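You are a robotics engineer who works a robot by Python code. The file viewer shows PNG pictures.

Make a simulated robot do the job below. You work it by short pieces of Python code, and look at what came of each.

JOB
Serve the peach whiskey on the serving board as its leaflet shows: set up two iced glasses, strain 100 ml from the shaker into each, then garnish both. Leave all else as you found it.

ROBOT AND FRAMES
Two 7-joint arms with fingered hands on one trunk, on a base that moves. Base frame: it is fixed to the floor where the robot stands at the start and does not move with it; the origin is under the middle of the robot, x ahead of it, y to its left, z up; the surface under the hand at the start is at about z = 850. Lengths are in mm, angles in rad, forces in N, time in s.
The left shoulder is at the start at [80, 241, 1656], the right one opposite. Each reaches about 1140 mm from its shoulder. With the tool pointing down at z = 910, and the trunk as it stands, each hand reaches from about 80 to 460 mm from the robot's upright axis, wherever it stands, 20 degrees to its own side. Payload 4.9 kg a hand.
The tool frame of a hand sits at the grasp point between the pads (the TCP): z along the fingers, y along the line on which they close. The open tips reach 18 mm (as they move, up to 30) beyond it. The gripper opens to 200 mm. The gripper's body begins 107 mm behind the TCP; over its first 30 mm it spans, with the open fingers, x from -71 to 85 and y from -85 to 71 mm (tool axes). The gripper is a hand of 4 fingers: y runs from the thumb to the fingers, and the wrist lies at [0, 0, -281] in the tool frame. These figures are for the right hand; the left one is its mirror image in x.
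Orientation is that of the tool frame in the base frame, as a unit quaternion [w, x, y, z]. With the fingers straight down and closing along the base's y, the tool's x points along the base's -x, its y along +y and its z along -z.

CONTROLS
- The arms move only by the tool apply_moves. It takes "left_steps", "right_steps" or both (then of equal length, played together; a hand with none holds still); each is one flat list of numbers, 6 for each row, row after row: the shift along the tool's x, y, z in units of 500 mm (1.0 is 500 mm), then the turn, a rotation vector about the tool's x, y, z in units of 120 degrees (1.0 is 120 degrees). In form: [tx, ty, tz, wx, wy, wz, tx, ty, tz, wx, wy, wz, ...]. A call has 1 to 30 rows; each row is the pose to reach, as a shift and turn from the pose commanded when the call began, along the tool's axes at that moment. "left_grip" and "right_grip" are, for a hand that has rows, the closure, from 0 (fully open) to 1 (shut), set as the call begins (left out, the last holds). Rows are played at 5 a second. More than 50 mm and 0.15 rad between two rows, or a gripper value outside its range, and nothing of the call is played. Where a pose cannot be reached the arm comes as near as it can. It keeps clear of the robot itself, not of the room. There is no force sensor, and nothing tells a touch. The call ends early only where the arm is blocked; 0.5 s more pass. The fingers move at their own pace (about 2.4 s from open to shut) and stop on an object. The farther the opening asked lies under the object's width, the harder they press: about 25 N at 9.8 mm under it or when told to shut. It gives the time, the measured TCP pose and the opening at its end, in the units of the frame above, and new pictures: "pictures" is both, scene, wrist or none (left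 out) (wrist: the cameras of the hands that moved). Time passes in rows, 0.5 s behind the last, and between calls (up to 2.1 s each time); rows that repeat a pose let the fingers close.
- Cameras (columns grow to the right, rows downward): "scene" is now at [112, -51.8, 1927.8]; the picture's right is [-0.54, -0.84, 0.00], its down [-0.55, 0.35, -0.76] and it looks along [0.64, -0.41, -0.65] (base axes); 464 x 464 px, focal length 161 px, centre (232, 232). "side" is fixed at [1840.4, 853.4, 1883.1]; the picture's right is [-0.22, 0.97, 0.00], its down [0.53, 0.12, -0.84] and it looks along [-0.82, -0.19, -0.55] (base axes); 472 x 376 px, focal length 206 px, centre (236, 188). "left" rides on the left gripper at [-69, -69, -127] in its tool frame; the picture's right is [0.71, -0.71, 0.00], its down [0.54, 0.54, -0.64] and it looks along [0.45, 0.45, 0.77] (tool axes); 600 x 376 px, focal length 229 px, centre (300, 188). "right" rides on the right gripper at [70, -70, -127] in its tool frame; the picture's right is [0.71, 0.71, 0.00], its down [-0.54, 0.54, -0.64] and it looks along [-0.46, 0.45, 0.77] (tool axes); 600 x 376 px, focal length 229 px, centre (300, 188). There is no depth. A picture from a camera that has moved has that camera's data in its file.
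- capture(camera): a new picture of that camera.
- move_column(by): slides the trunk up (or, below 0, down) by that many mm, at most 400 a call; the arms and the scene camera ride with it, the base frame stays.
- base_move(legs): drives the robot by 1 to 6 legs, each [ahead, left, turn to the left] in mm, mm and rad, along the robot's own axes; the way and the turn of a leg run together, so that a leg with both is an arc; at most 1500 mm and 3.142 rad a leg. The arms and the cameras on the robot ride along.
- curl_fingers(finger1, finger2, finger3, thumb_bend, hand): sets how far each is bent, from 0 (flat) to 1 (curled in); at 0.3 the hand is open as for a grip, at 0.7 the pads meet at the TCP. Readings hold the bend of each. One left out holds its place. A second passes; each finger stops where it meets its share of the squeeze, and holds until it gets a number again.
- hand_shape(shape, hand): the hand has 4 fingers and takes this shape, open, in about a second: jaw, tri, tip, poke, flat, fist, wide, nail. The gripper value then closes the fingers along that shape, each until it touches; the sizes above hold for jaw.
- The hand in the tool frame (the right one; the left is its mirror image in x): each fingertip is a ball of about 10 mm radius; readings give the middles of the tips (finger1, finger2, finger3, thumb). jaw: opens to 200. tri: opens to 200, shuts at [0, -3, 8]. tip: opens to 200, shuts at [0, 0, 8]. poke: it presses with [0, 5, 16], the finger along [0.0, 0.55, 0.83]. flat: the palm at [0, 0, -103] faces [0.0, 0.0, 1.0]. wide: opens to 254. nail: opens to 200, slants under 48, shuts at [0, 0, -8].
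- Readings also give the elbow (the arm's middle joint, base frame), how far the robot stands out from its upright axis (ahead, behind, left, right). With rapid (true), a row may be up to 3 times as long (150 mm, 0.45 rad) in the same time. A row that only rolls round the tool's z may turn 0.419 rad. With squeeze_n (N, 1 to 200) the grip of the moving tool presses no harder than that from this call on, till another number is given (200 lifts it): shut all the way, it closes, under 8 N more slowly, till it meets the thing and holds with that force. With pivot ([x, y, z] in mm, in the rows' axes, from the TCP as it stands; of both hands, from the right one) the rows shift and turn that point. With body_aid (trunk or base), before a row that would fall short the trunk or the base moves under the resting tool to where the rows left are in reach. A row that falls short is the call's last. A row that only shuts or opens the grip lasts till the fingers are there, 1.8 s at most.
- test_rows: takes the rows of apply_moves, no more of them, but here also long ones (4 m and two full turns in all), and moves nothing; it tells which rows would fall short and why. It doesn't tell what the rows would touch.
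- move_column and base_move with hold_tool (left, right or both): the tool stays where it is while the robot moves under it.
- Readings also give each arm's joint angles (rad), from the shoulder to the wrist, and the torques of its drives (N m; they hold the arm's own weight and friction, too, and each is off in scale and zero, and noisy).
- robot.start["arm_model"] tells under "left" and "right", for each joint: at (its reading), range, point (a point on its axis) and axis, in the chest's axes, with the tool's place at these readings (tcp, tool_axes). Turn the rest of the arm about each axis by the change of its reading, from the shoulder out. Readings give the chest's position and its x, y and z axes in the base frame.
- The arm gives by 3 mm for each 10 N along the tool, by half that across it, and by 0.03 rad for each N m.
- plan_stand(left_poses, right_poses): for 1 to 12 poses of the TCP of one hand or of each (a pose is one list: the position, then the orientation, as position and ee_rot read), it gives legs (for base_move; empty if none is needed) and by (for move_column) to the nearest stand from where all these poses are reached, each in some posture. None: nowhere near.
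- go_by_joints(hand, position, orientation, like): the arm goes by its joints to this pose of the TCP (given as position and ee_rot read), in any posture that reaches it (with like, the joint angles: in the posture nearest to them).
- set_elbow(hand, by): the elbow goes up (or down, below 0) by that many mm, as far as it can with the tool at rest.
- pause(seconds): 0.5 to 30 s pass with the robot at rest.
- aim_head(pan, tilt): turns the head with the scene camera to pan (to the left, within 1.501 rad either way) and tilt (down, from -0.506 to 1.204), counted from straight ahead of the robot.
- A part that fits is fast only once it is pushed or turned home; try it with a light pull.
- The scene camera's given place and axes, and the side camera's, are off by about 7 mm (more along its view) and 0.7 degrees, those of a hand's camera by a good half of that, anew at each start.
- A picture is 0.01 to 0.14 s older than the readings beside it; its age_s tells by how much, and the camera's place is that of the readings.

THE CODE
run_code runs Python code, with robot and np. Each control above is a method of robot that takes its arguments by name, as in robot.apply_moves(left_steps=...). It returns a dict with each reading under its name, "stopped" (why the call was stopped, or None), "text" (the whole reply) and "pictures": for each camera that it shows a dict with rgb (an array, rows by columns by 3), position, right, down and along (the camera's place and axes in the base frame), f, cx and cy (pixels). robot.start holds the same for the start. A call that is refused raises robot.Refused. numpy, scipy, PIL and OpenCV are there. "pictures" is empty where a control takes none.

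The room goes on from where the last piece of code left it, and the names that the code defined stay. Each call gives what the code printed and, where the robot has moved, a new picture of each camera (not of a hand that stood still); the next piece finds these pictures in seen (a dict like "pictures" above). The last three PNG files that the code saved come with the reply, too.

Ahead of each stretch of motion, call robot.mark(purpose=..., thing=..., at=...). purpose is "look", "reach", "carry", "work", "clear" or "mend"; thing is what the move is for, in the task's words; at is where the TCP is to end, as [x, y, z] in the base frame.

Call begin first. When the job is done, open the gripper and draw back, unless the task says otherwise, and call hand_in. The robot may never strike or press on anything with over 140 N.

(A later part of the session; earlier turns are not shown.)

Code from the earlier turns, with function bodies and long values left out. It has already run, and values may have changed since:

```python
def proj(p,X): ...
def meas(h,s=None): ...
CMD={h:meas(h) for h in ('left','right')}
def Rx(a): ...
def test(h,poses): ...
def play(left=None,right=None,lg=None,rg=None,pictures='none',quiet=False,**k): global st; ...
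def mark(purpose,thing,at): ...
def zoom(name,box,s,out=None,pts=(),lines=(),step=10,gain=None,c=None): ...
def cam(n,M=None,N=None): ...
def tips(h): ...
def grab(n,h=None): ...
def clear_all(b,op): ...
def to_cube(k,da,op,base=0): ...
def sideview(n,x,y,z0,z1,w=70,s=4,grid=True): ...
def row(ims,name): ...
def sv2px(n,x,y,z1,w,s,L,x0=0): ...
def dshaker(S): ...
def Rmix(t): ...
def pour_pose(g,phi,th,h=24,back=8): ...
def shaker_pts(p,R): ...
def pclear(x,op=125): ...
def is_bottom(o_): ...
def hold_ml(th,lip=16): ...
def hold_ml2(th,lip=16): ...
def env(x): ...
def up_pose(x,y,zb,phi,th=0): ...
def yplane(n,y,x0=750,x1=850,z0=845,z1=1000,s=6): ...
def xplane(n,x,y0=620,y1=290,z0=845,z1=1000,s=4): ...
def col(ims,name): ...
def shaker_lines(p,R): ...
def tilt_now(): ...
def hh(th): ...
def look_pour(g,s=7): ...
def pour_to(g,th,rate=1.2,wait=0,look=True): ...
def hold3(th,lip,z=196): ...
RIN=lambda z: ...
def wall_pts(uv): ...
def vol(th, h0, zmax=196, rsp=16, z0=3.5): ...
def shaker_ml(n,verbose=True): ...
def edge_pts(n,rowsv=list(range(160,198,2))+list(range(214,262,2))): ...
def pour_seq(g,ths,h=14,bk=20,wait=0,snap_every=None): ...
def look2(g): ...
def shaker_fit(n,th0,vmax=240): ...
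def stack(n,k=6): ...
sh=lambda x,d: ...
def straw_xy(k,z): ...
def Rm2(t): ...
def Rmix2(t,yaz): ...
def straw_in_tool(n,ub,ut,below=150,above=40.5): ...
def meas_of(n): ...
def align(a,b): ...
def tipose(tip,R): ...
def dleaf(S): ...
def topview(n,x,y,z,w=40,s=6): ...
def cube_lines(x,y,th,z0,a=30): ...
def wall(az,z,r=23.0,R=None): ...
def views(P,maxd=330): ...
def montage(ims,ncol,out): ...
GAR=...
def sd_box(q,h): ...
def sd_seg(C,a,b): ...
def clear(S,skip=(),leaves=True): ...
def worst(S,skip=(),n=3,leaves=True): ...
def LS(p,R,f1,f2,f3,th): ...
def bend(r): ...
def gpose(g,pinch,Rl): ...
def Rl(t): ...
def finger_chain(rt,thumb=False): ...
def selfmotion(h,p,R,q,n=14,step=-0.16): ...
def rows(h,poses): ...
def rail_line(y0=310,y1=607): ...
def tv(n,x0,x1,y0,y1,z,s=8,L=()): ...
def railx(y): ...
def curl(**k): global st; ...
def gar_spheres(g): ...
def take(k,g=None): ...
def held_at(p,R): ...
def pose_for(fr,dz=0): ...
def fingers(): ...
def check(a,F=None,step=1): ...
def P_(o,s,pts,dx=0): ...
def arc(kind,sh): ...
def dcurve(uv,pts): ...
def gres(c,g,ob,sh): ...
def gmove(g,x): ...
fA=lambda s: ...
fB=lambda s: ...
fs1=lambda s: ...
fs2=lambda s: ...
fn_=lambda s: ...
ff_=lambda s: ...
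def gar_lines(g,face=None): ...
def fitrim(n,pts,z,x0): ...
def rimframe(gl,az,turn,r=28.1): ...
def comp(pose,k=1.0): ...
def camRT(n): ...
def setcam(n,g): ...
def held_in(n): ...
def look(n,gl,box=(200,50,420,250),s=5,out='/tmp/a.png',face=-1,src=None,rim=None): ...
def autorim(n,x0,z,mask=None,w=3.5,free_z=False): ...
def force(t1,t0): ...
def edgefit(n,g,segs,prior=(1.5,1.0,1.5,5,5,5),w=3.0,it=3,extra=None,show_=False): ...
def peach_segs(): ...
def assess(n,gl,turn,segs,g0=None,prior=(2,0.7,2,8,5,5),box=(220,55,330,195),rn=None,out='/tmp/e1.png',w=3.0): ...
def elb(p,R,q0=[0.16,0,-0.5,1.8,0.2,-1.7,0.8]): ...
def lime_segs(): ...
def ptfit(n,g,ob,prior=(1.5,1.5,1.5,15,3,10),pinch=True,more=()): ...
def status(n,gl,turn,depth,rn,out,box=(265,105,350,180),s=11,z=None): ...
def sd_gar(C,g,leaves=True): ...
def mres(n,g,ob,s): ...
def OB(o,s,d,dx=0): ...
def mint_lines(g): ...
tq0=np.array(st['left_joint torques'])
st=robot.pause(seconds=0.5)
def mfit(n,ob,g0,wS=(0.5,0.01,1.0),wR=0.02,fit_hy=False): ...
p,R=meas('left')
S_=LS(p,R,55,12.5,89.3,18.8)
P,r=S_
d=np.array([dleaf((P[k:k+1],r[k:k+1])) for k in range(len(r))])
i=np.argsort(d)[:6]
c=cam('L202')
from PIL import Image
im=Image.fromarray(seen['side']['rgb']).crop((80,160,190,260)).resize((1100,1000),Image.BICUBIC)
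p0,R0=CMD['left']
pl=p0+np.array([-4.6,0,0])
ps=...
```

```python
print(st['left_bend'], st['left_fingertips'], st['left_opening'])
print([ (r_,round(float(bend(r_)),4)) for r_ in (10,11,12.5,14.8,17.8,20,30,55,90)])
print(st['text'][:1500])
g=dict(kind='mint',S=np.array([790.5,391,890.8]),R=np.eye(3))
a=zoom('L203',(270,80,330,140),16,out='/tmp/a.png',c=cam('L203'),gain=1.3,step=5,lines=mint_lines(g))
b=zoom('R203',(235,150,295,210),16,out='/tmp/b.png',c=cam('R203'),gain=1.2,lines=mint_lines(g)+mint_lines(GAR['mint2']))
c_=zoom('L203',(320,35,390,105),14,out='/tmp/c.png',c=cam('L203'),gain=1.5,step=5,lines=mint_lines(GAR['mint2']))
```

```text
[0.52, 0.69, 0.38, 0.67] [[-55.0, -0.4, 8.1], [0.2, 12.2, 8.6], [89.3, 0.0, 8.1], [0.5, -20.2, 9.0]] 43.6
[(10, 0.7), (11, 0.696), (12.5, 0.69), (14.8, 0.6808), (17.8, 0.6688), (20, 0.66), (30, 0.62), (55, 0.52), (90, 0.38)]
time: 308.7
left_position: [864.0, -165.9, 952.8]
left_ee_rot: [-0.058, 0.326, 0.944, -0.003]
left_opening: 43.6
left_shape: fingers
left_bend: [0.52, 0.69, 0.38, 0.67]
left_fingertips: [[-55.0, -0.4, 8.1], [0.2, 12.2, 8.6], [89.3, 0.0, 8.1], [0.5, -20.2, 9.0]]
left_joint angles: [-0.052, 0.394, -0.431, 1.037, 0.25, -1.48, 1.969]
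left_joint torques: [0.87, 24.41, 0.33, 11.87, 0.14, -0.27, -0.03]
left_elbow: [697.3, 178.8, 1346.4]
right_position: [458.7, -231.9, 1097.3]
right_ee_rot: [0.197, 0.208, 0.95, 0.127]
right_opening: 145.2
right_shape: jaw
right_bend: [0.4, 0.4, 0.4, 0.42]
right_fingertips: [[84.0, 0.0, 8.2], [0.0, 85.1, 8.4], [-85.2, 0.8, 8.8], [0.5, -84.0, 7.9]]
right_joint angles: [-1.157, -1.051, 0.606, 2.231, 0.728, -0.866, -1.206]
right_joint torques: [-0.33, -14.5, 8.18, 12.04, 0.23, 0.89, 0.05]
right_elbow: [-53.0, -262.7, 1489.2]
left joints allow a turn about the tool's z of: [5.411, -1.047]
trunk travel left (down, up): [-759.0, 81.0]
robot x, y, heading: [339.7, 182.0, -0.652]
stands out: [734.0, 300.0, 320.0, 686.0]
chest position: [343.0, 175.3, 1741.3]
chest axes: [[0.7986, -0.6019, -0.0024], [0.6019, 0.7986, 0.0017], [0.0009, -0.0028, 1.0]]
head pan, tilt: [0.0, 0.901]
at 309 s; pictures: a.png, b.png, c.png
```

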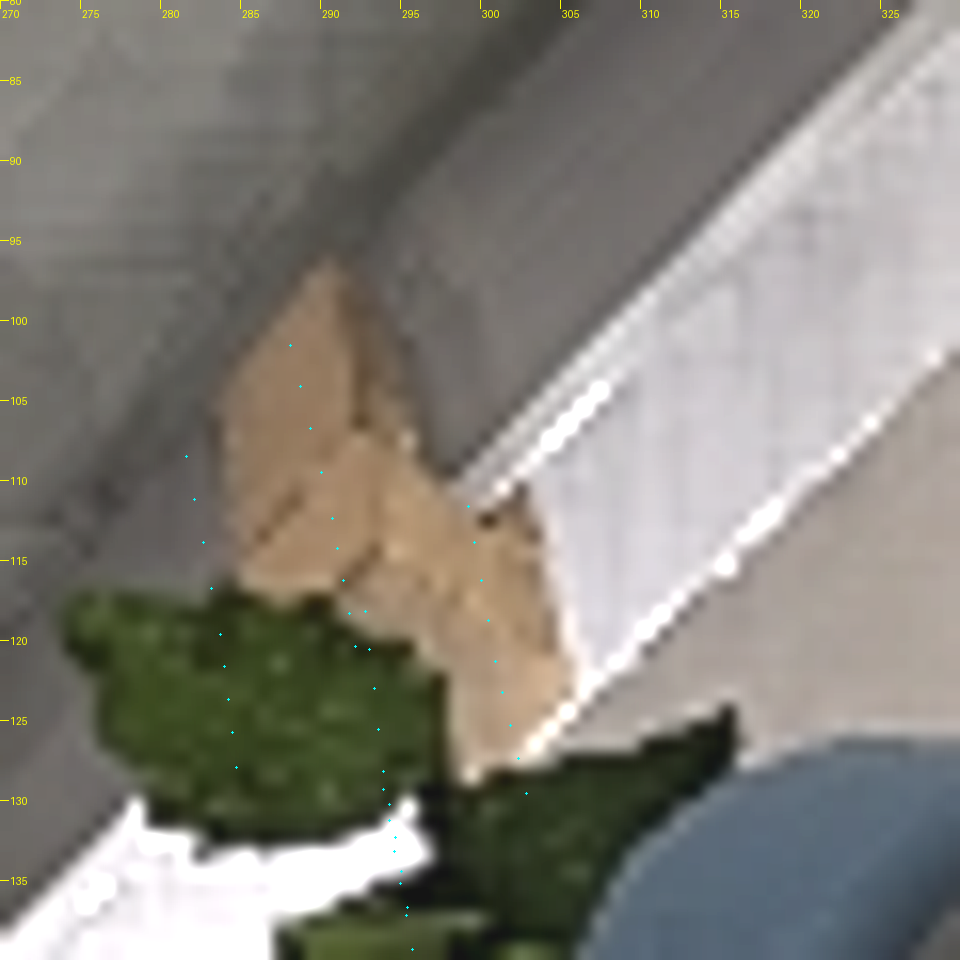

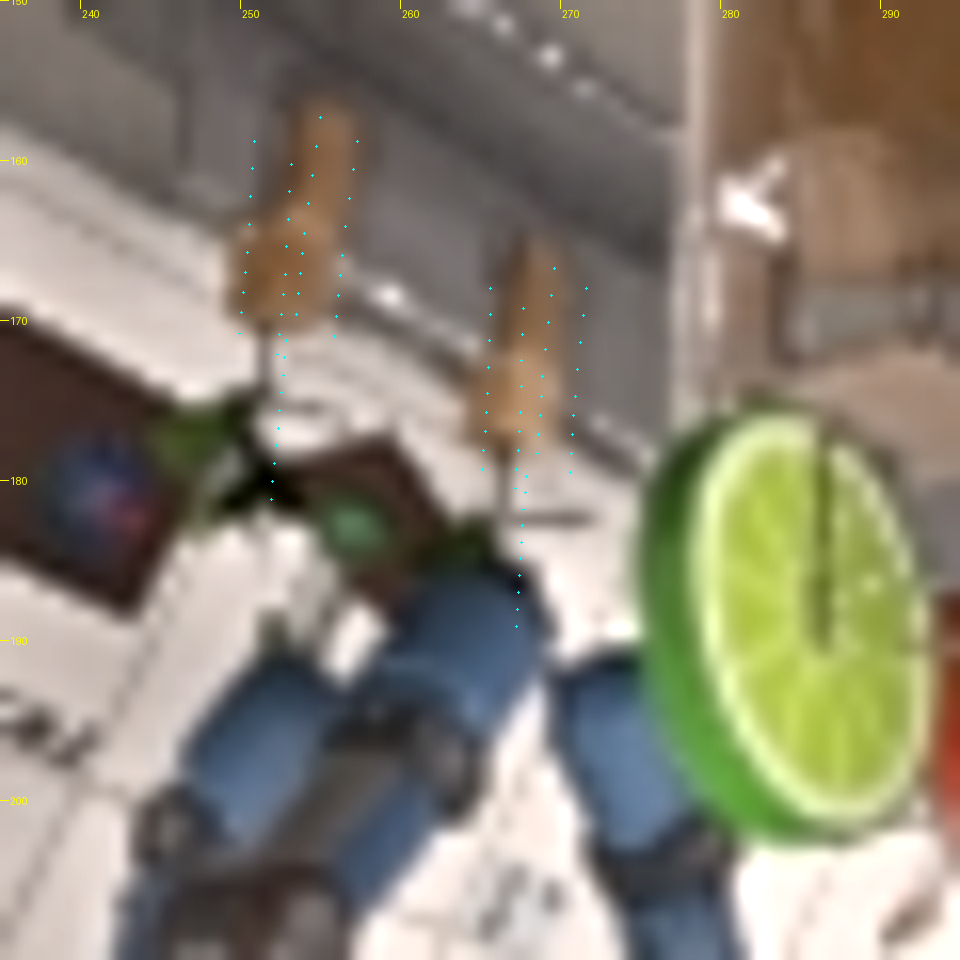

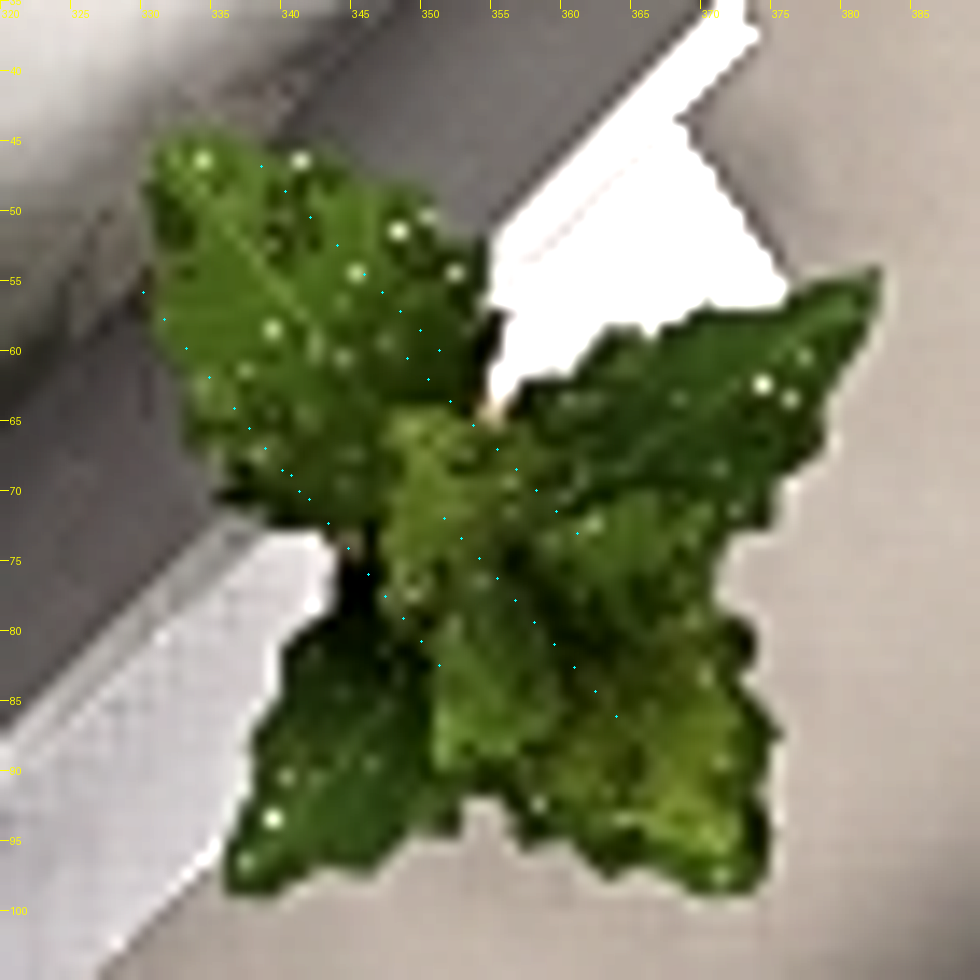

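```python
ims=[]
for n in ['L200','L201','L202','L203']:
    c=cam(n)
    uv=proj(c,np.array([790.6,333.7,925.]))
    u,v=np.ravel(uv)[:2]
    box=(int(u-42),int(v-50),int(u+34),int(v+30))
    ims.append(zoom(n,box,11,c=c,gain=1.7,step=10,lines=mint_lines(GAR['mint2'])+[np.array([[791,y,890.6] for y in np.linspace(310,380,60)])]))
montage(ims,2,'/tmp/a.png')
ims=[]
for n in ['R200','R201','R202','R203']:
    ims.append(zoom(n,(240,152,280,192),20,c=cam(n),gain=1.5,step=5))
montage(ims,2,'/tmp/b.png')
```

```text
at 309 s; pictures: a.png, b.png
```

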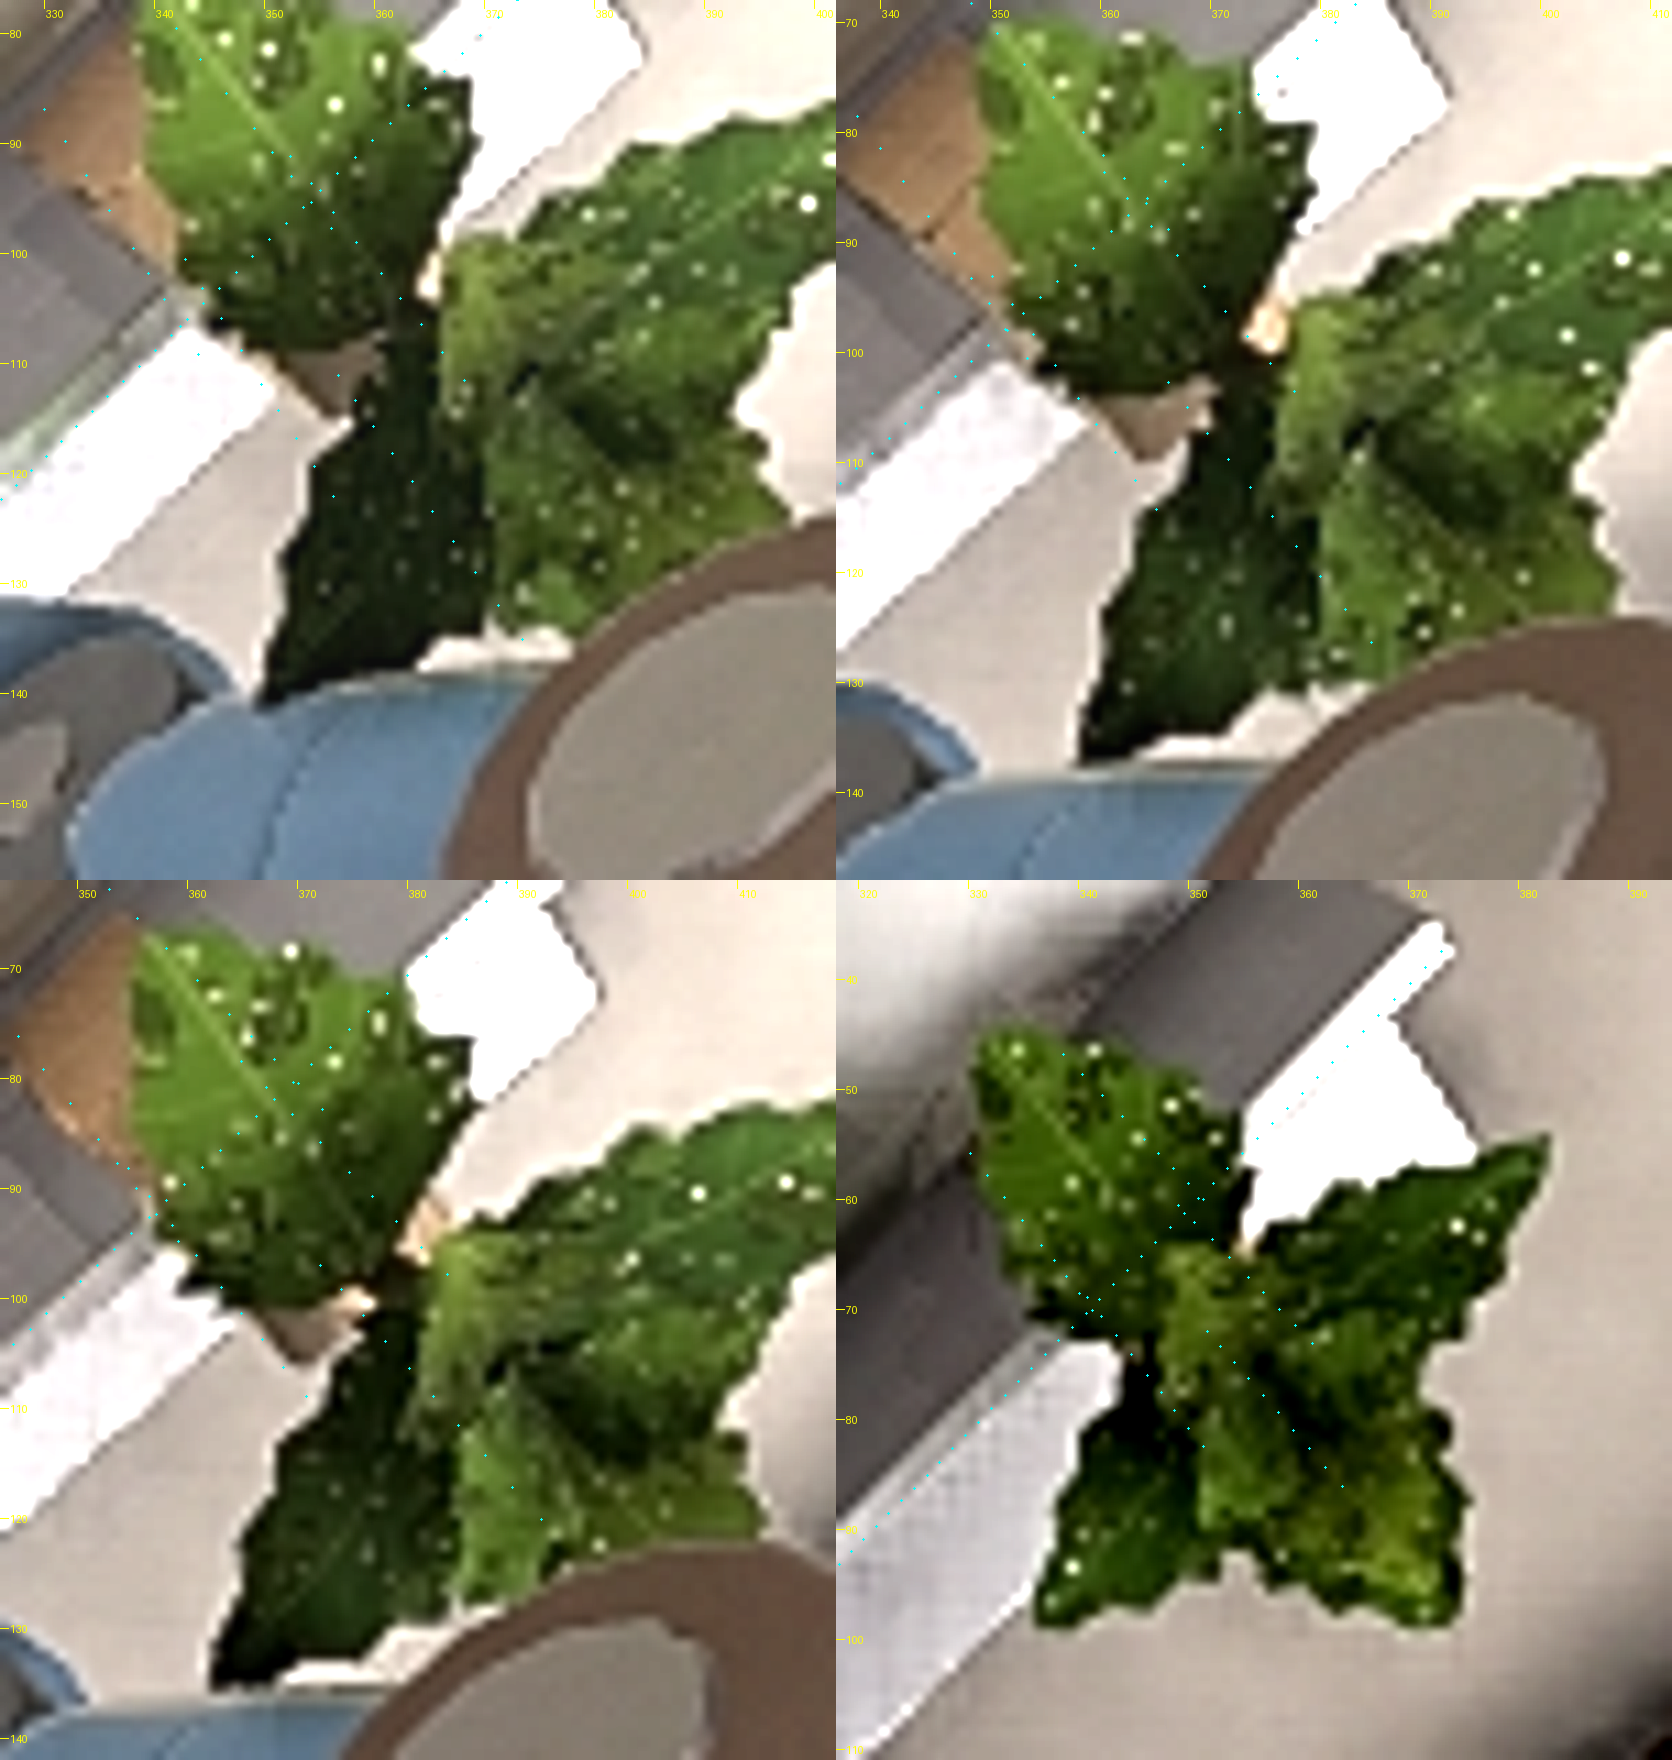

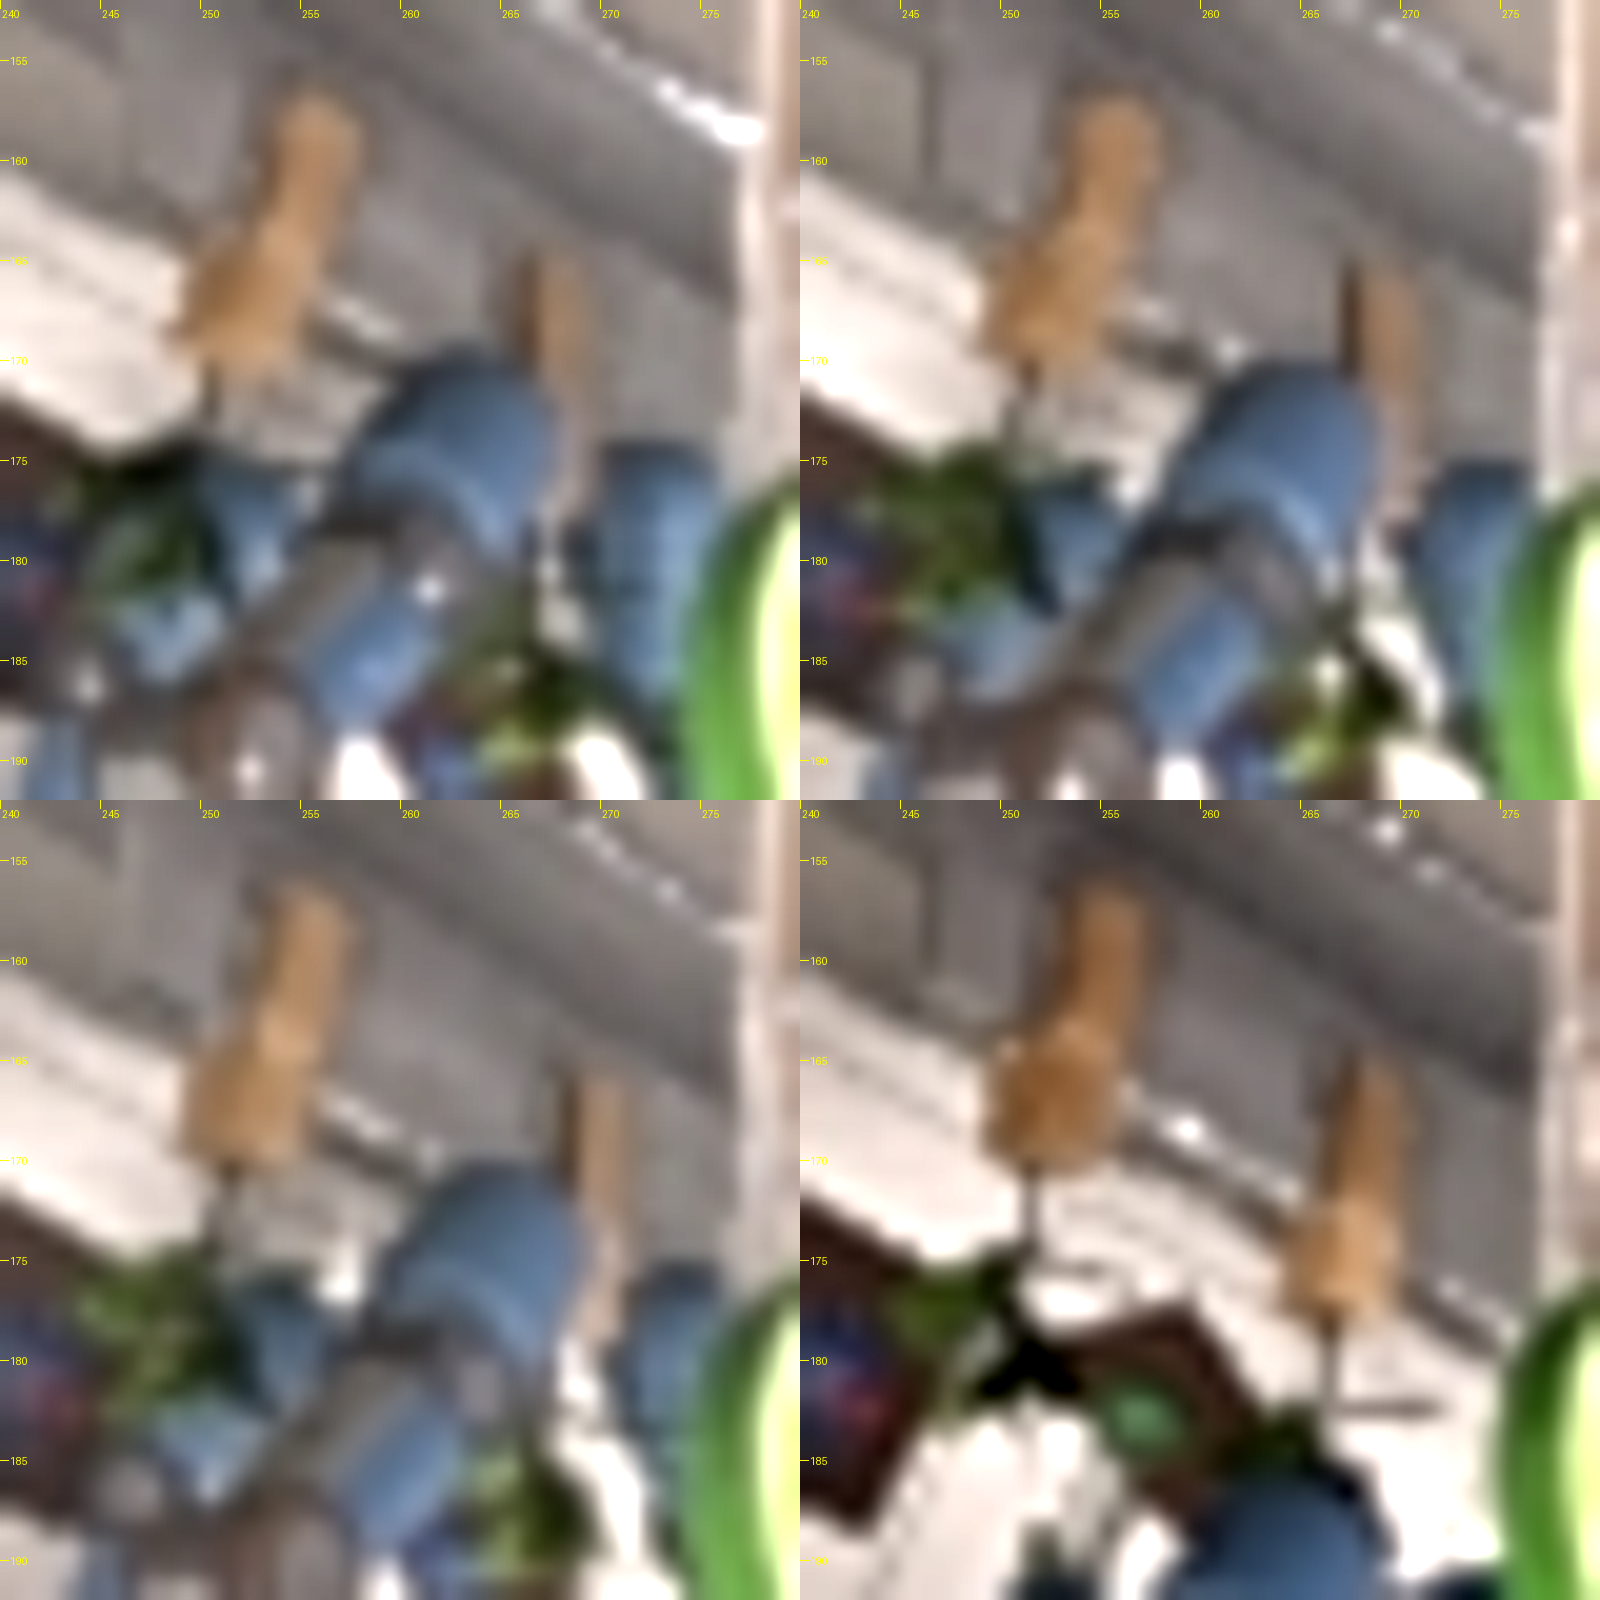

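```python
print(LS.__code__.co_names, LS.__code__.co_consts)
states={'L200':(12.5,17.3),'L201':(12.5,17.7),'L202':(12.5,18.8),'L203':(12.2,20.2)}
for n,(f2,th) in states.items():
    p,R=meas('left',cam(n)['st'])
    P,r=LS(p,R,55,f2,89.3,th)
    out=[]
    for h in (25,30,35,40,45,50):
        q=np.array([790.6,333.7,890.6+h])
        out.append(round(float(np.min(np.linalg.norm(P-q,axis=1)-r)),1))
    print(n,np.round(p,1),'dist from mint2 axis at h=25..50',out)
p,R=meas('left')
P,r=LS(np.zeros(3),np.eye(3),55,15,89.3,15)
print(np.round(np.c_[P,r][(np.abs(P[:,0])<1)&(P[:,1]<0)],1))
ob={'bm':(290.3,95.8),'bp':(283.3,104.2),'om':(292.7,107.5),'tm':(293.7,114.2),'fm':(305.8,122.0)}
g0=dict(kind='mint',S=np.array([790.9,389.0,890.8]),R=np.eye(3))
g3=mfit('L203',ob,g0,wR=0.1)
```

```text
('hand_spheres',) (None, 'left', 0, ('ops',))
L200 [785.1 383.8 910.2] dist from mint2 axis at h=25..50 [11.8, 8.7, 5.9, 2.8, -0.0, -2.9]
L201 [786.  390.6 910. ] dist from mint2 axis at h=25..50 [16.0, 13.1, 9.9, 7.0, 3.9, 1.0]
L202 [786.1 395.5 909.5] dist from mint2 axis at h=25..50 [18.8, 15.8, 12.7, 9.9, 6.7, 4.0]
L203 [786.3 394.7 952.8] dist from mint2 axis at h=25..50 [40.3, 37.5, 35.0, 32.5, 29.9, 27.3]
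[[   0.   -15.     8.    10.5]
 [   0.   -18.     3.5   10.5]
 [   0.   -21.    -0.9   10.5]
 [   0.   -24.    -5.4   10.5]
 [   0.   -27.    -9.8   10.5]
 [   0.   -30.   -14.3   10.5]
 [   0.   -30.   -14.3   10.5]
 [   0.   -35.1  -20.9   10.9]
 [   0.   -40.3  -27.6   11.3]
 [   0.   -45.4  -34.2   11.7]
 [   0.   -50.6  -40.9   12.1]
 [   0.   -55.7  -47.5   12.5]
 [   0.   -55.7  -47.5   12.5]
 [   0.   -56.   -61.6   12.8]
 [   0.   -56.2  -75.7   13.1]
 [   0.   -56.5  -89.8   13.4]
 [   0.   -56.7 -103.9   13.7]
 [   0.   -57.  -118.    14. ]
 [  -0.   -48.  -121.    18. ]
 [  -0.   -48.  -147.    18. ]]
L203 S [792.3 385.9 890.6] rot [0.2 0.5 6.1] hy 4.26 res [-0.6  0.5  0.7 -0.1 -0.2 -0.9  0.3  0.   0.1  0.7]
at 309 s; pictures: none, as the robot has not moved
```

```python
R1=Rx(-5)@CMD['left'][1]
print(np.round(R1,3))
ERR=np.array([1.4,1.2,-0.5])
def by_thumb(t,R,th=18): return np.array(t,float)-R@np.array([0,-th,8.0])-ERR
Rm=Rx(-2.0)@CMD['left'][1]; Rm2=Rx(-4)@CMD['left'][1]
H=890.6
ps=[(by_thumb([787,373.0,H+54],Rx(-0.8)@CMD['left'][1]),Rx(-0.8)@CMD['left'][1]),(by_thumb([789,367,H+51],Rm),Rm),(by_thumb([790.4,364,H+43],Rm2),Rm2),(by_thumb([790.7,364,H+35],R1),R1),(by_thumb([790.7,366,H+29],R1),R1),(by_thumb([790.7,367.3,H+26],R1),R1)]
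print(test('left',ps))
for p,R in ps:
    P,r=LS(p+ERR,R,55,31,89.3,18)
    d1=np.min(np.linalg.norm(P-np.array([790.9,388,H+36]),axis=1)-r)-10.5
    d2=np.min(np.linalg.norm(P-np.array([790.6,333.7,H+36]),axis=1)-r)-10.5
    print(np.round(p,1),round(d1,1),round(d2,1),round(float(dleaf((P,r))),1))
mark('mend','mint sprig',ps[-1][0])
curl(f2=31,th=18)
T=tips('left')
```

```text
[[-1.   0.  -0.1]
 [ 0.   1.  -0.1]
 [ 0.1 -0.1 -1. ]]
every row is in reach
left fingertips at the last pose, as now bent (base frame): [[904.0, -210.0, 909.0], [868.0, -167.0, 913.0], [792.0, -121.0, 924.0], [849.0, -192.0, 916.0]]
{'stopped': None, 'text': 'every row is in reach\nleft fingertips at the last pose, as now bent (base frame): [[904.0, -210.0, 909.0], [868.0, -167.0, 913.0], [792.0, -121.0, 924.0], [849.0, -192.0, 916.0]]', 'every row is in reach': '', 'left fingertips at the last pose, as now bent (base frame)': [[904.0, -210.0, 909.0], [868.0, -167.0, 913.0], [792.0, -121.0, 924.0], [849.0, -192.0, 916.0]], 'pictures': {}}
[786.6 390.3 951.8] 2.8 22.2 40.1
[788.6 384.4 948.5] 4.9 15.5 36.6
[790.  381.6 939.8] 3.7 9.3 30.8
[790.3 381.7 931.5] 3.0 6.1 26.1
[790.3 383.7 925.5] 2.1 5.3 22.9
[790.3 385.  922.5] 2.0 5.2 21.3
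curl None [[-55.0, -0.4, 8.1], [1.2, 20.2, 8.0], [89.3, 0.0, 8.1], [-0.3, -19.6, 7.7]] [0.52, 0.66, 0.38, 0.66] open 43.6 t 310.0
left tips tool [[-55.0, -0.4, 8.1], [1.2, 20.2, 8.0], [89.3, 0.0, 8.1], [-0.3, -19.6, 7.7]] bend [0.52, 0.66, 0.38, 0.66]
at 310 s; pictures: scene, side
```

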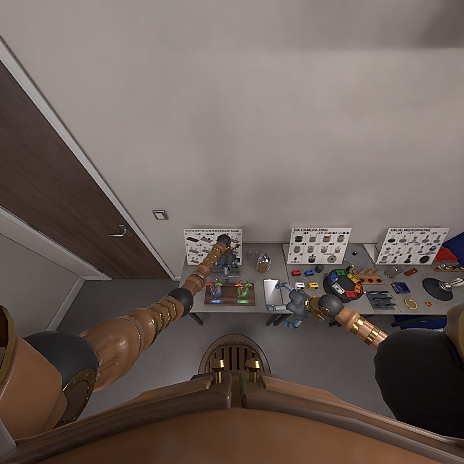

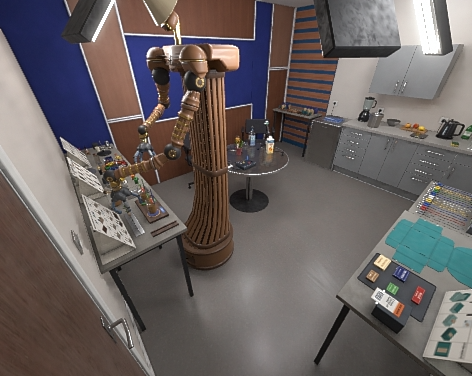

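```python
grab('L204')
s=cam('L204')['st']
print({k:s.get(k) for k in ('time','left_bend','left_fingertips','left_opening')})
a=zoom('L204',(230,80,370,220),8,out='/tmp/a.png',c=cam('L204'),gain=1.4)
```

```text
{'time': 310.0, 'left_bend': [0.52, 0.66, 0.38, 0.66], 'left_fingertips': [[-55.0, -0.4, 8.1], [1.2, 20.2, 8.0], [89.3, 0.0, 8.1], [-0.3, -19.6, 7.7]], 'left_opening': 43.6}
at 310 s; pictures: a.png
```

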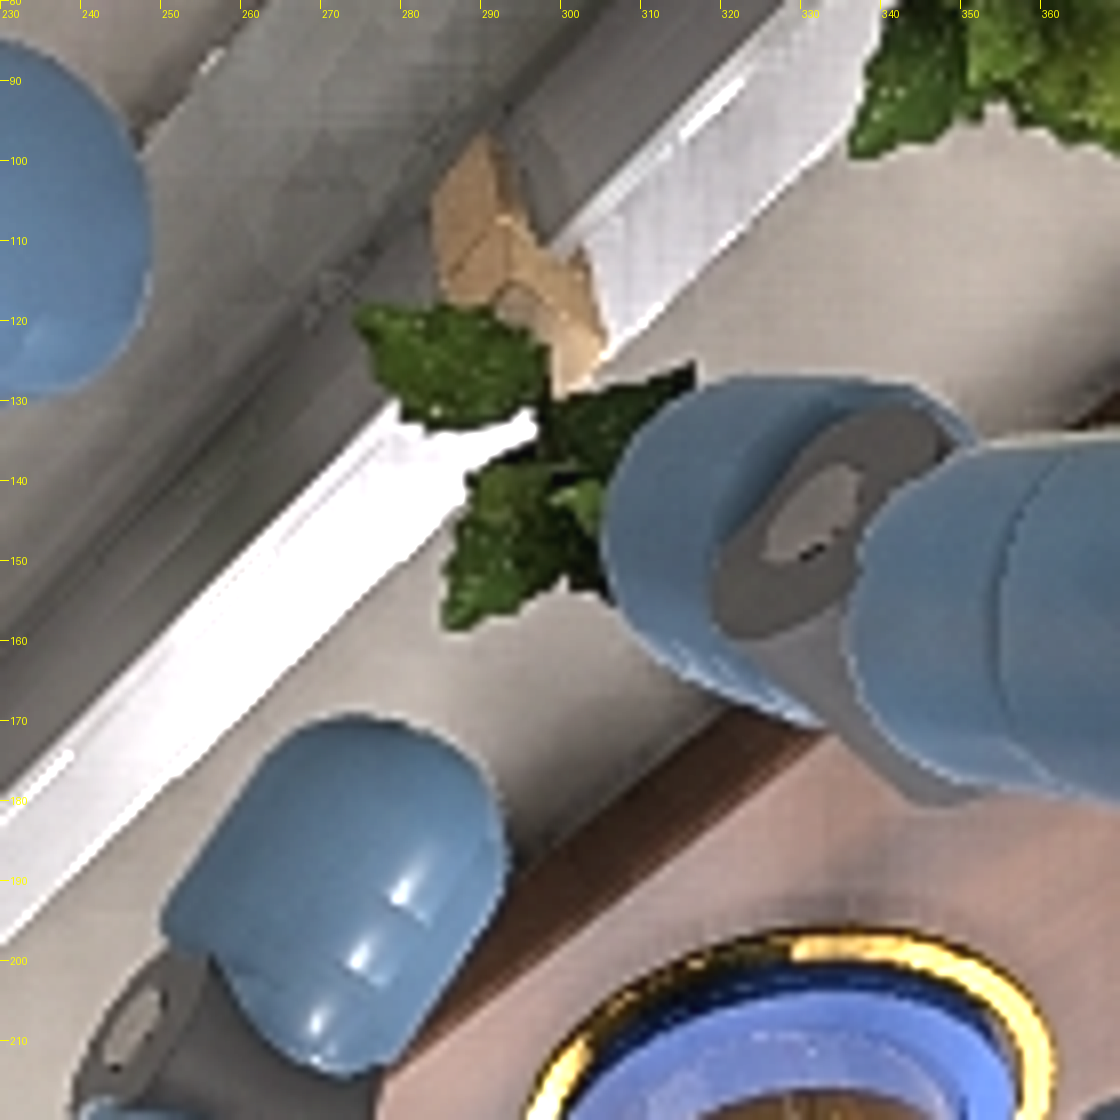

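```python
st=robot.pause(seconds=0.5); st.setdefault('pictures',{})
T=tips('left'); print(st['time'])
```

```text
left tips tool [[-55.0, -0.4, 8.1], [0.3, 25.1, 6.6], [89.3, 0.0, 8.1], [-0.3, -19.6, 7.7]] bend [0.52, 0.64, 0.38, 0.66]
310.5
at 310 s; pictures: scene, side
```

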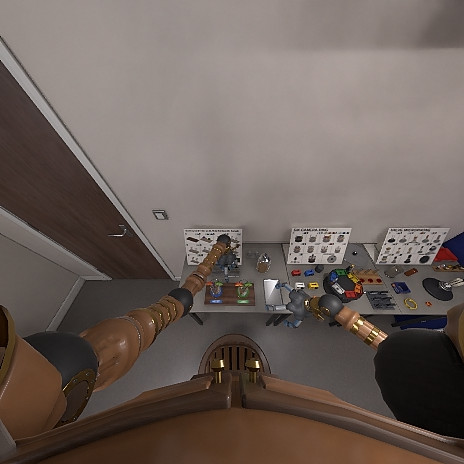

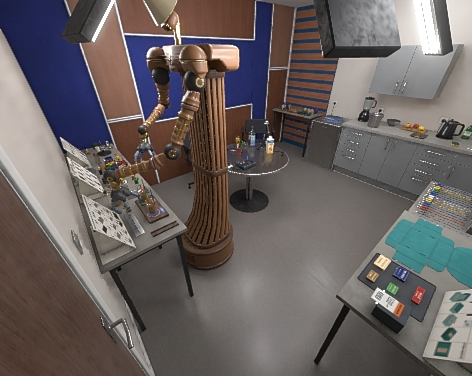

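```python
ps2=[(p+np.array([0,0.8,0]),R) for p,R in ps]
play(left=ps2,pictures='wrist')
T=tips('left'); print(T)
print(force(np.array(st['left_joint torques']),tq0))
grab('L205'); grab('R205')
g=dict(kind='mint',S=np.array([790.9,388,890.6]),R=np.eye(3))
a=zoom('L205',(255,105,335,185),12,out='/tmp/a.png',c=cam('L205'),gain=1.5,step=5,lines=mint_lines(g)+[np.array([[791,y,890.6] for y in np.linspace(310,450,100)])])
b=zoom('R205',(235,150,295,210),16,out='/tmp/b.png',c=cam('R205'),gain=1.4)
```

```text
left at [791.2 385.9 921.5] err [ 0.9  0.1 -1. ] rot err(deg) [0.1 0.1 0.1] open 43.6 fingers q [-0.04, 0.43, -0.44, 0.9, 0.36, -1.35, 1.91] elbow [ 456.9  567.2 1350.9] t 312.0
left tips tool [[-55.0, -0.4, 8.1], [0.1, 32.0, 8.0], [89.3, 0.0, 8.1], [-0.3, -19.6, 7.7]] bend [0.52, 0.61, 0.38, 0.66]
[[845.  383.4 907.8]
 [790.4 416.5 909.2]
 [701.5 386.5 922.8]
 [790.5 365.4 916.6]]
[ 0.1  0.3 -0.7]
at 312 s; pictures: scene, left, side, a.png, b.png
```

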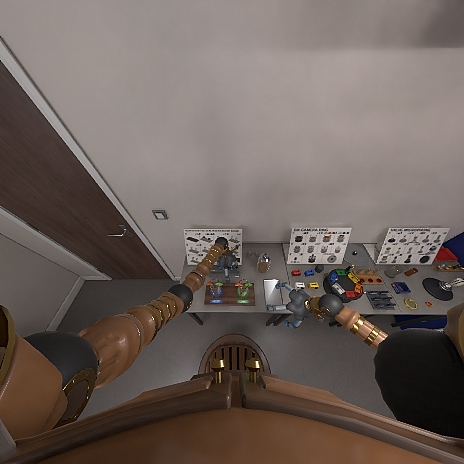

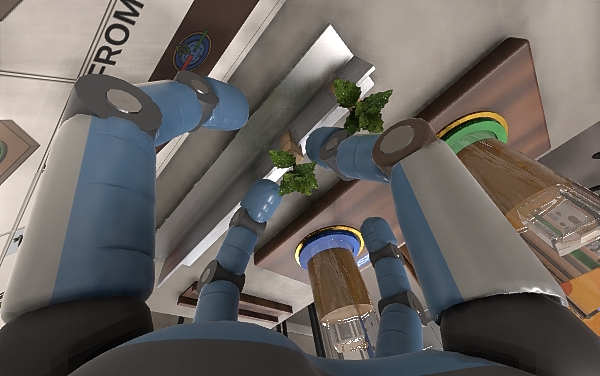

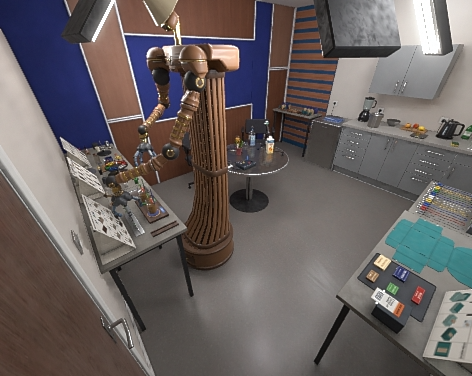

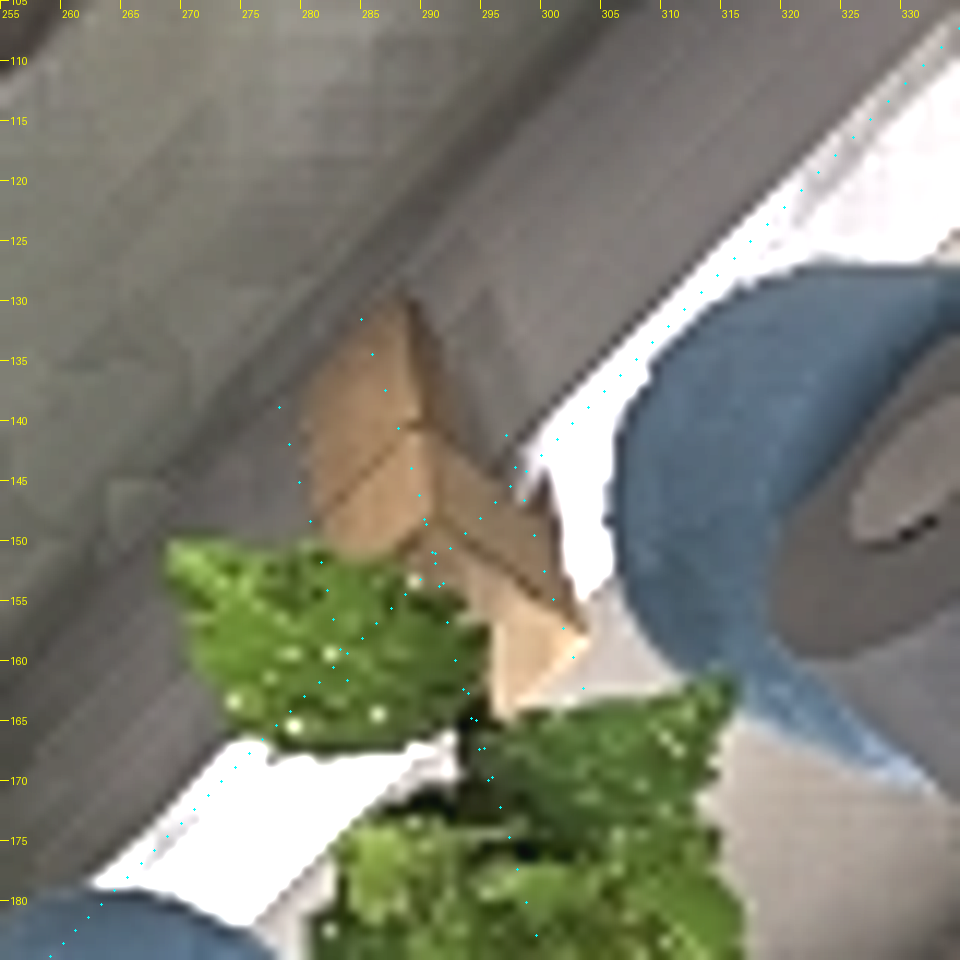

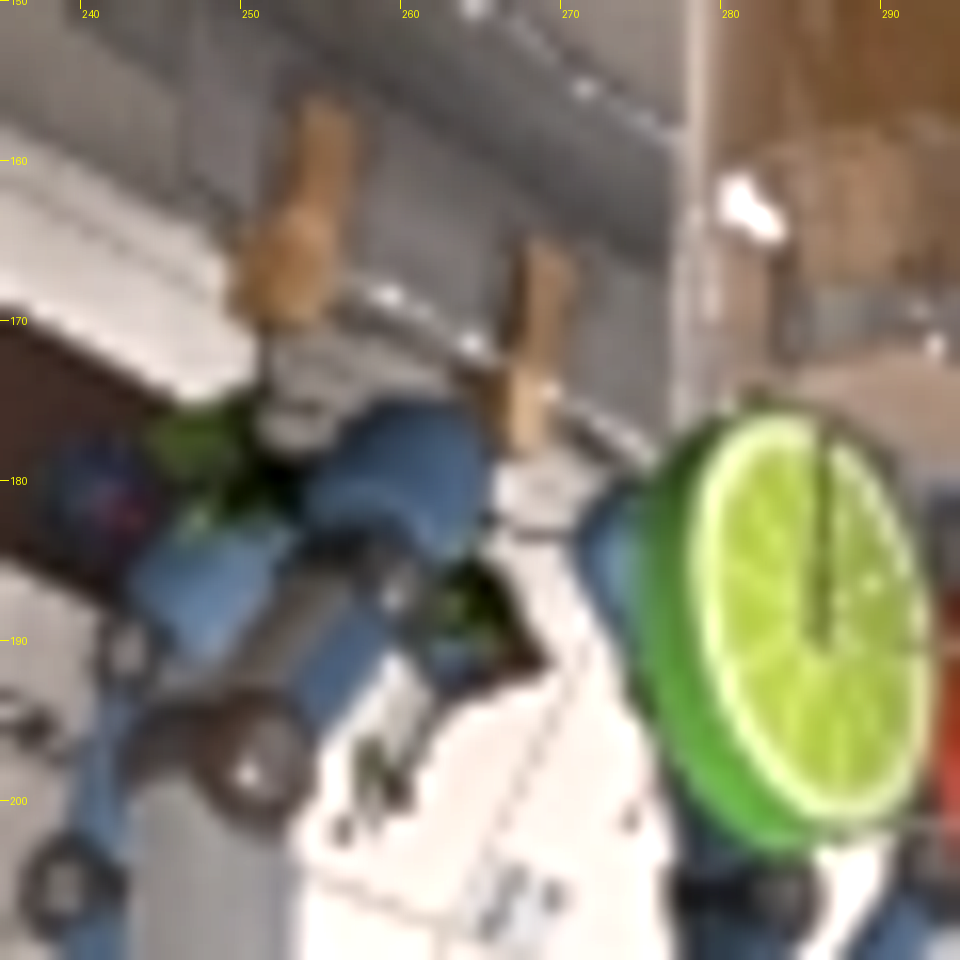

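```python
ob={'bm':(288.5,129),'bp':(280,137.3),'om':(290.3,140.3),'op':(282,147.7),'tm':(291.2,148.7),'fm':(304,158),'fp':(297,165.2)}
g0=dict(kind='mint',S=np.array([790.9,388.0,890.6]),R=np.eye(3))
g5=mfit('L205',ob,g0,wS=(0.05,0.01,1.0),wR=0.03,fit_hy=True)
g5b=mfit('L205',ob,g0,wS=(1.0,0.01,0.05),wR=0.03,fit_hy=True)
for g in (g5,g5b): print(g['S']+g['R']@np.array([0,0,13.5]))
print(T)
```

```text
L205 S [792.3 385.1 890.6] rot [0.2 5.1 2. ] hy 4.24 res [-1.1  0.2  0.8 -0.4 -0.2 -0.3  0.9  0.5  0.3 -0.4  0.  -0.2 -0.7  0.7]
L205 S [791.  385.9 887.9] rot [-0.2  4.6  2.1] hy 4.33 res [-1.1  0.2  0.8 -0.4 -0.1 -0.2  0.9  0.6  0.5 -0.2 -0.1 -0.4 -0.9  0.5]
[793.5 385.1 904.1]
[792.1 386.  901.4]
[[845.  383.4 907.8]
 [790.4 416.5 909.2]
 [701.5 386.5 922.8]
 [790.5 365.4 916.6]]
at 312 s; pictures: none, as the robot has not moved
```

```python
p0,R0=CMD['left']
d=np.array([2.0,3.9,-9.3])
mark('mend','mint sprig',p0+d)
curl(f2=16.5)
play(left=[(p0+d*np.array([0.3,0.35,0.2]),R0),(p0+d*np.array([0.7,0.75,0.5]),R0),(p0+d*np.array([0.95,0.95,0.82]),R0),(p0+d,R0)],pictures='wrist')
T=tips('left'); print(T)
print(force(np.array(st['left_joint torques']),tq0))
grab('L206'); grab('R206')
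a=zoom('L206',(255,115,335,195),12,out='/tmp/a.png',c=cam('L206'),gain=1.5,step=5,lines=[np.array([[791,y,890.6] for y in np.linspace(310,450,100)])])
b=zoom('R206',(235,150,295,210),16,out='/tmp/b.png',c=cam('R206'),gain=1.4)
```

```text
curl None [[-55.0, -0.4, 8.1], [0.2, 23.4, 7.7], [89.3, 0.0, 8.1], [-0.3, -19.6, 7.7]] [0.52, 0.65, 0.38, 0.66] open 43.6 t 313.3
left at [793.5 390.4 913. ] err [ 1.3  0.6 -0.2] rot err(deg) [0.2 0.1 0.1] open 43.6 fingers q [-0.05, 0.44, -0.44, 0.86, 0.36, -1.32, 1.89] elbow [ 463.4  564.2 1353.7] t 314.4
left tips tool [[-55.0, -0.4, 8.1], [0.1, 16.7, 8.4], [89.3, 0.0, 8.1], [-0.3, -19.6, 7.7]] bend [0.52, 0.67, 0.38, 0.66]
[[847.3 387.8 899.3]
 [792.6 405.8 902.5]
 [703.9 391.  914.4]
 [792.9 369.9 908. ]]
[-0.3  0.4 -0.3]
at 314 s; pictures: scene, left, side, a.png, b.png
```

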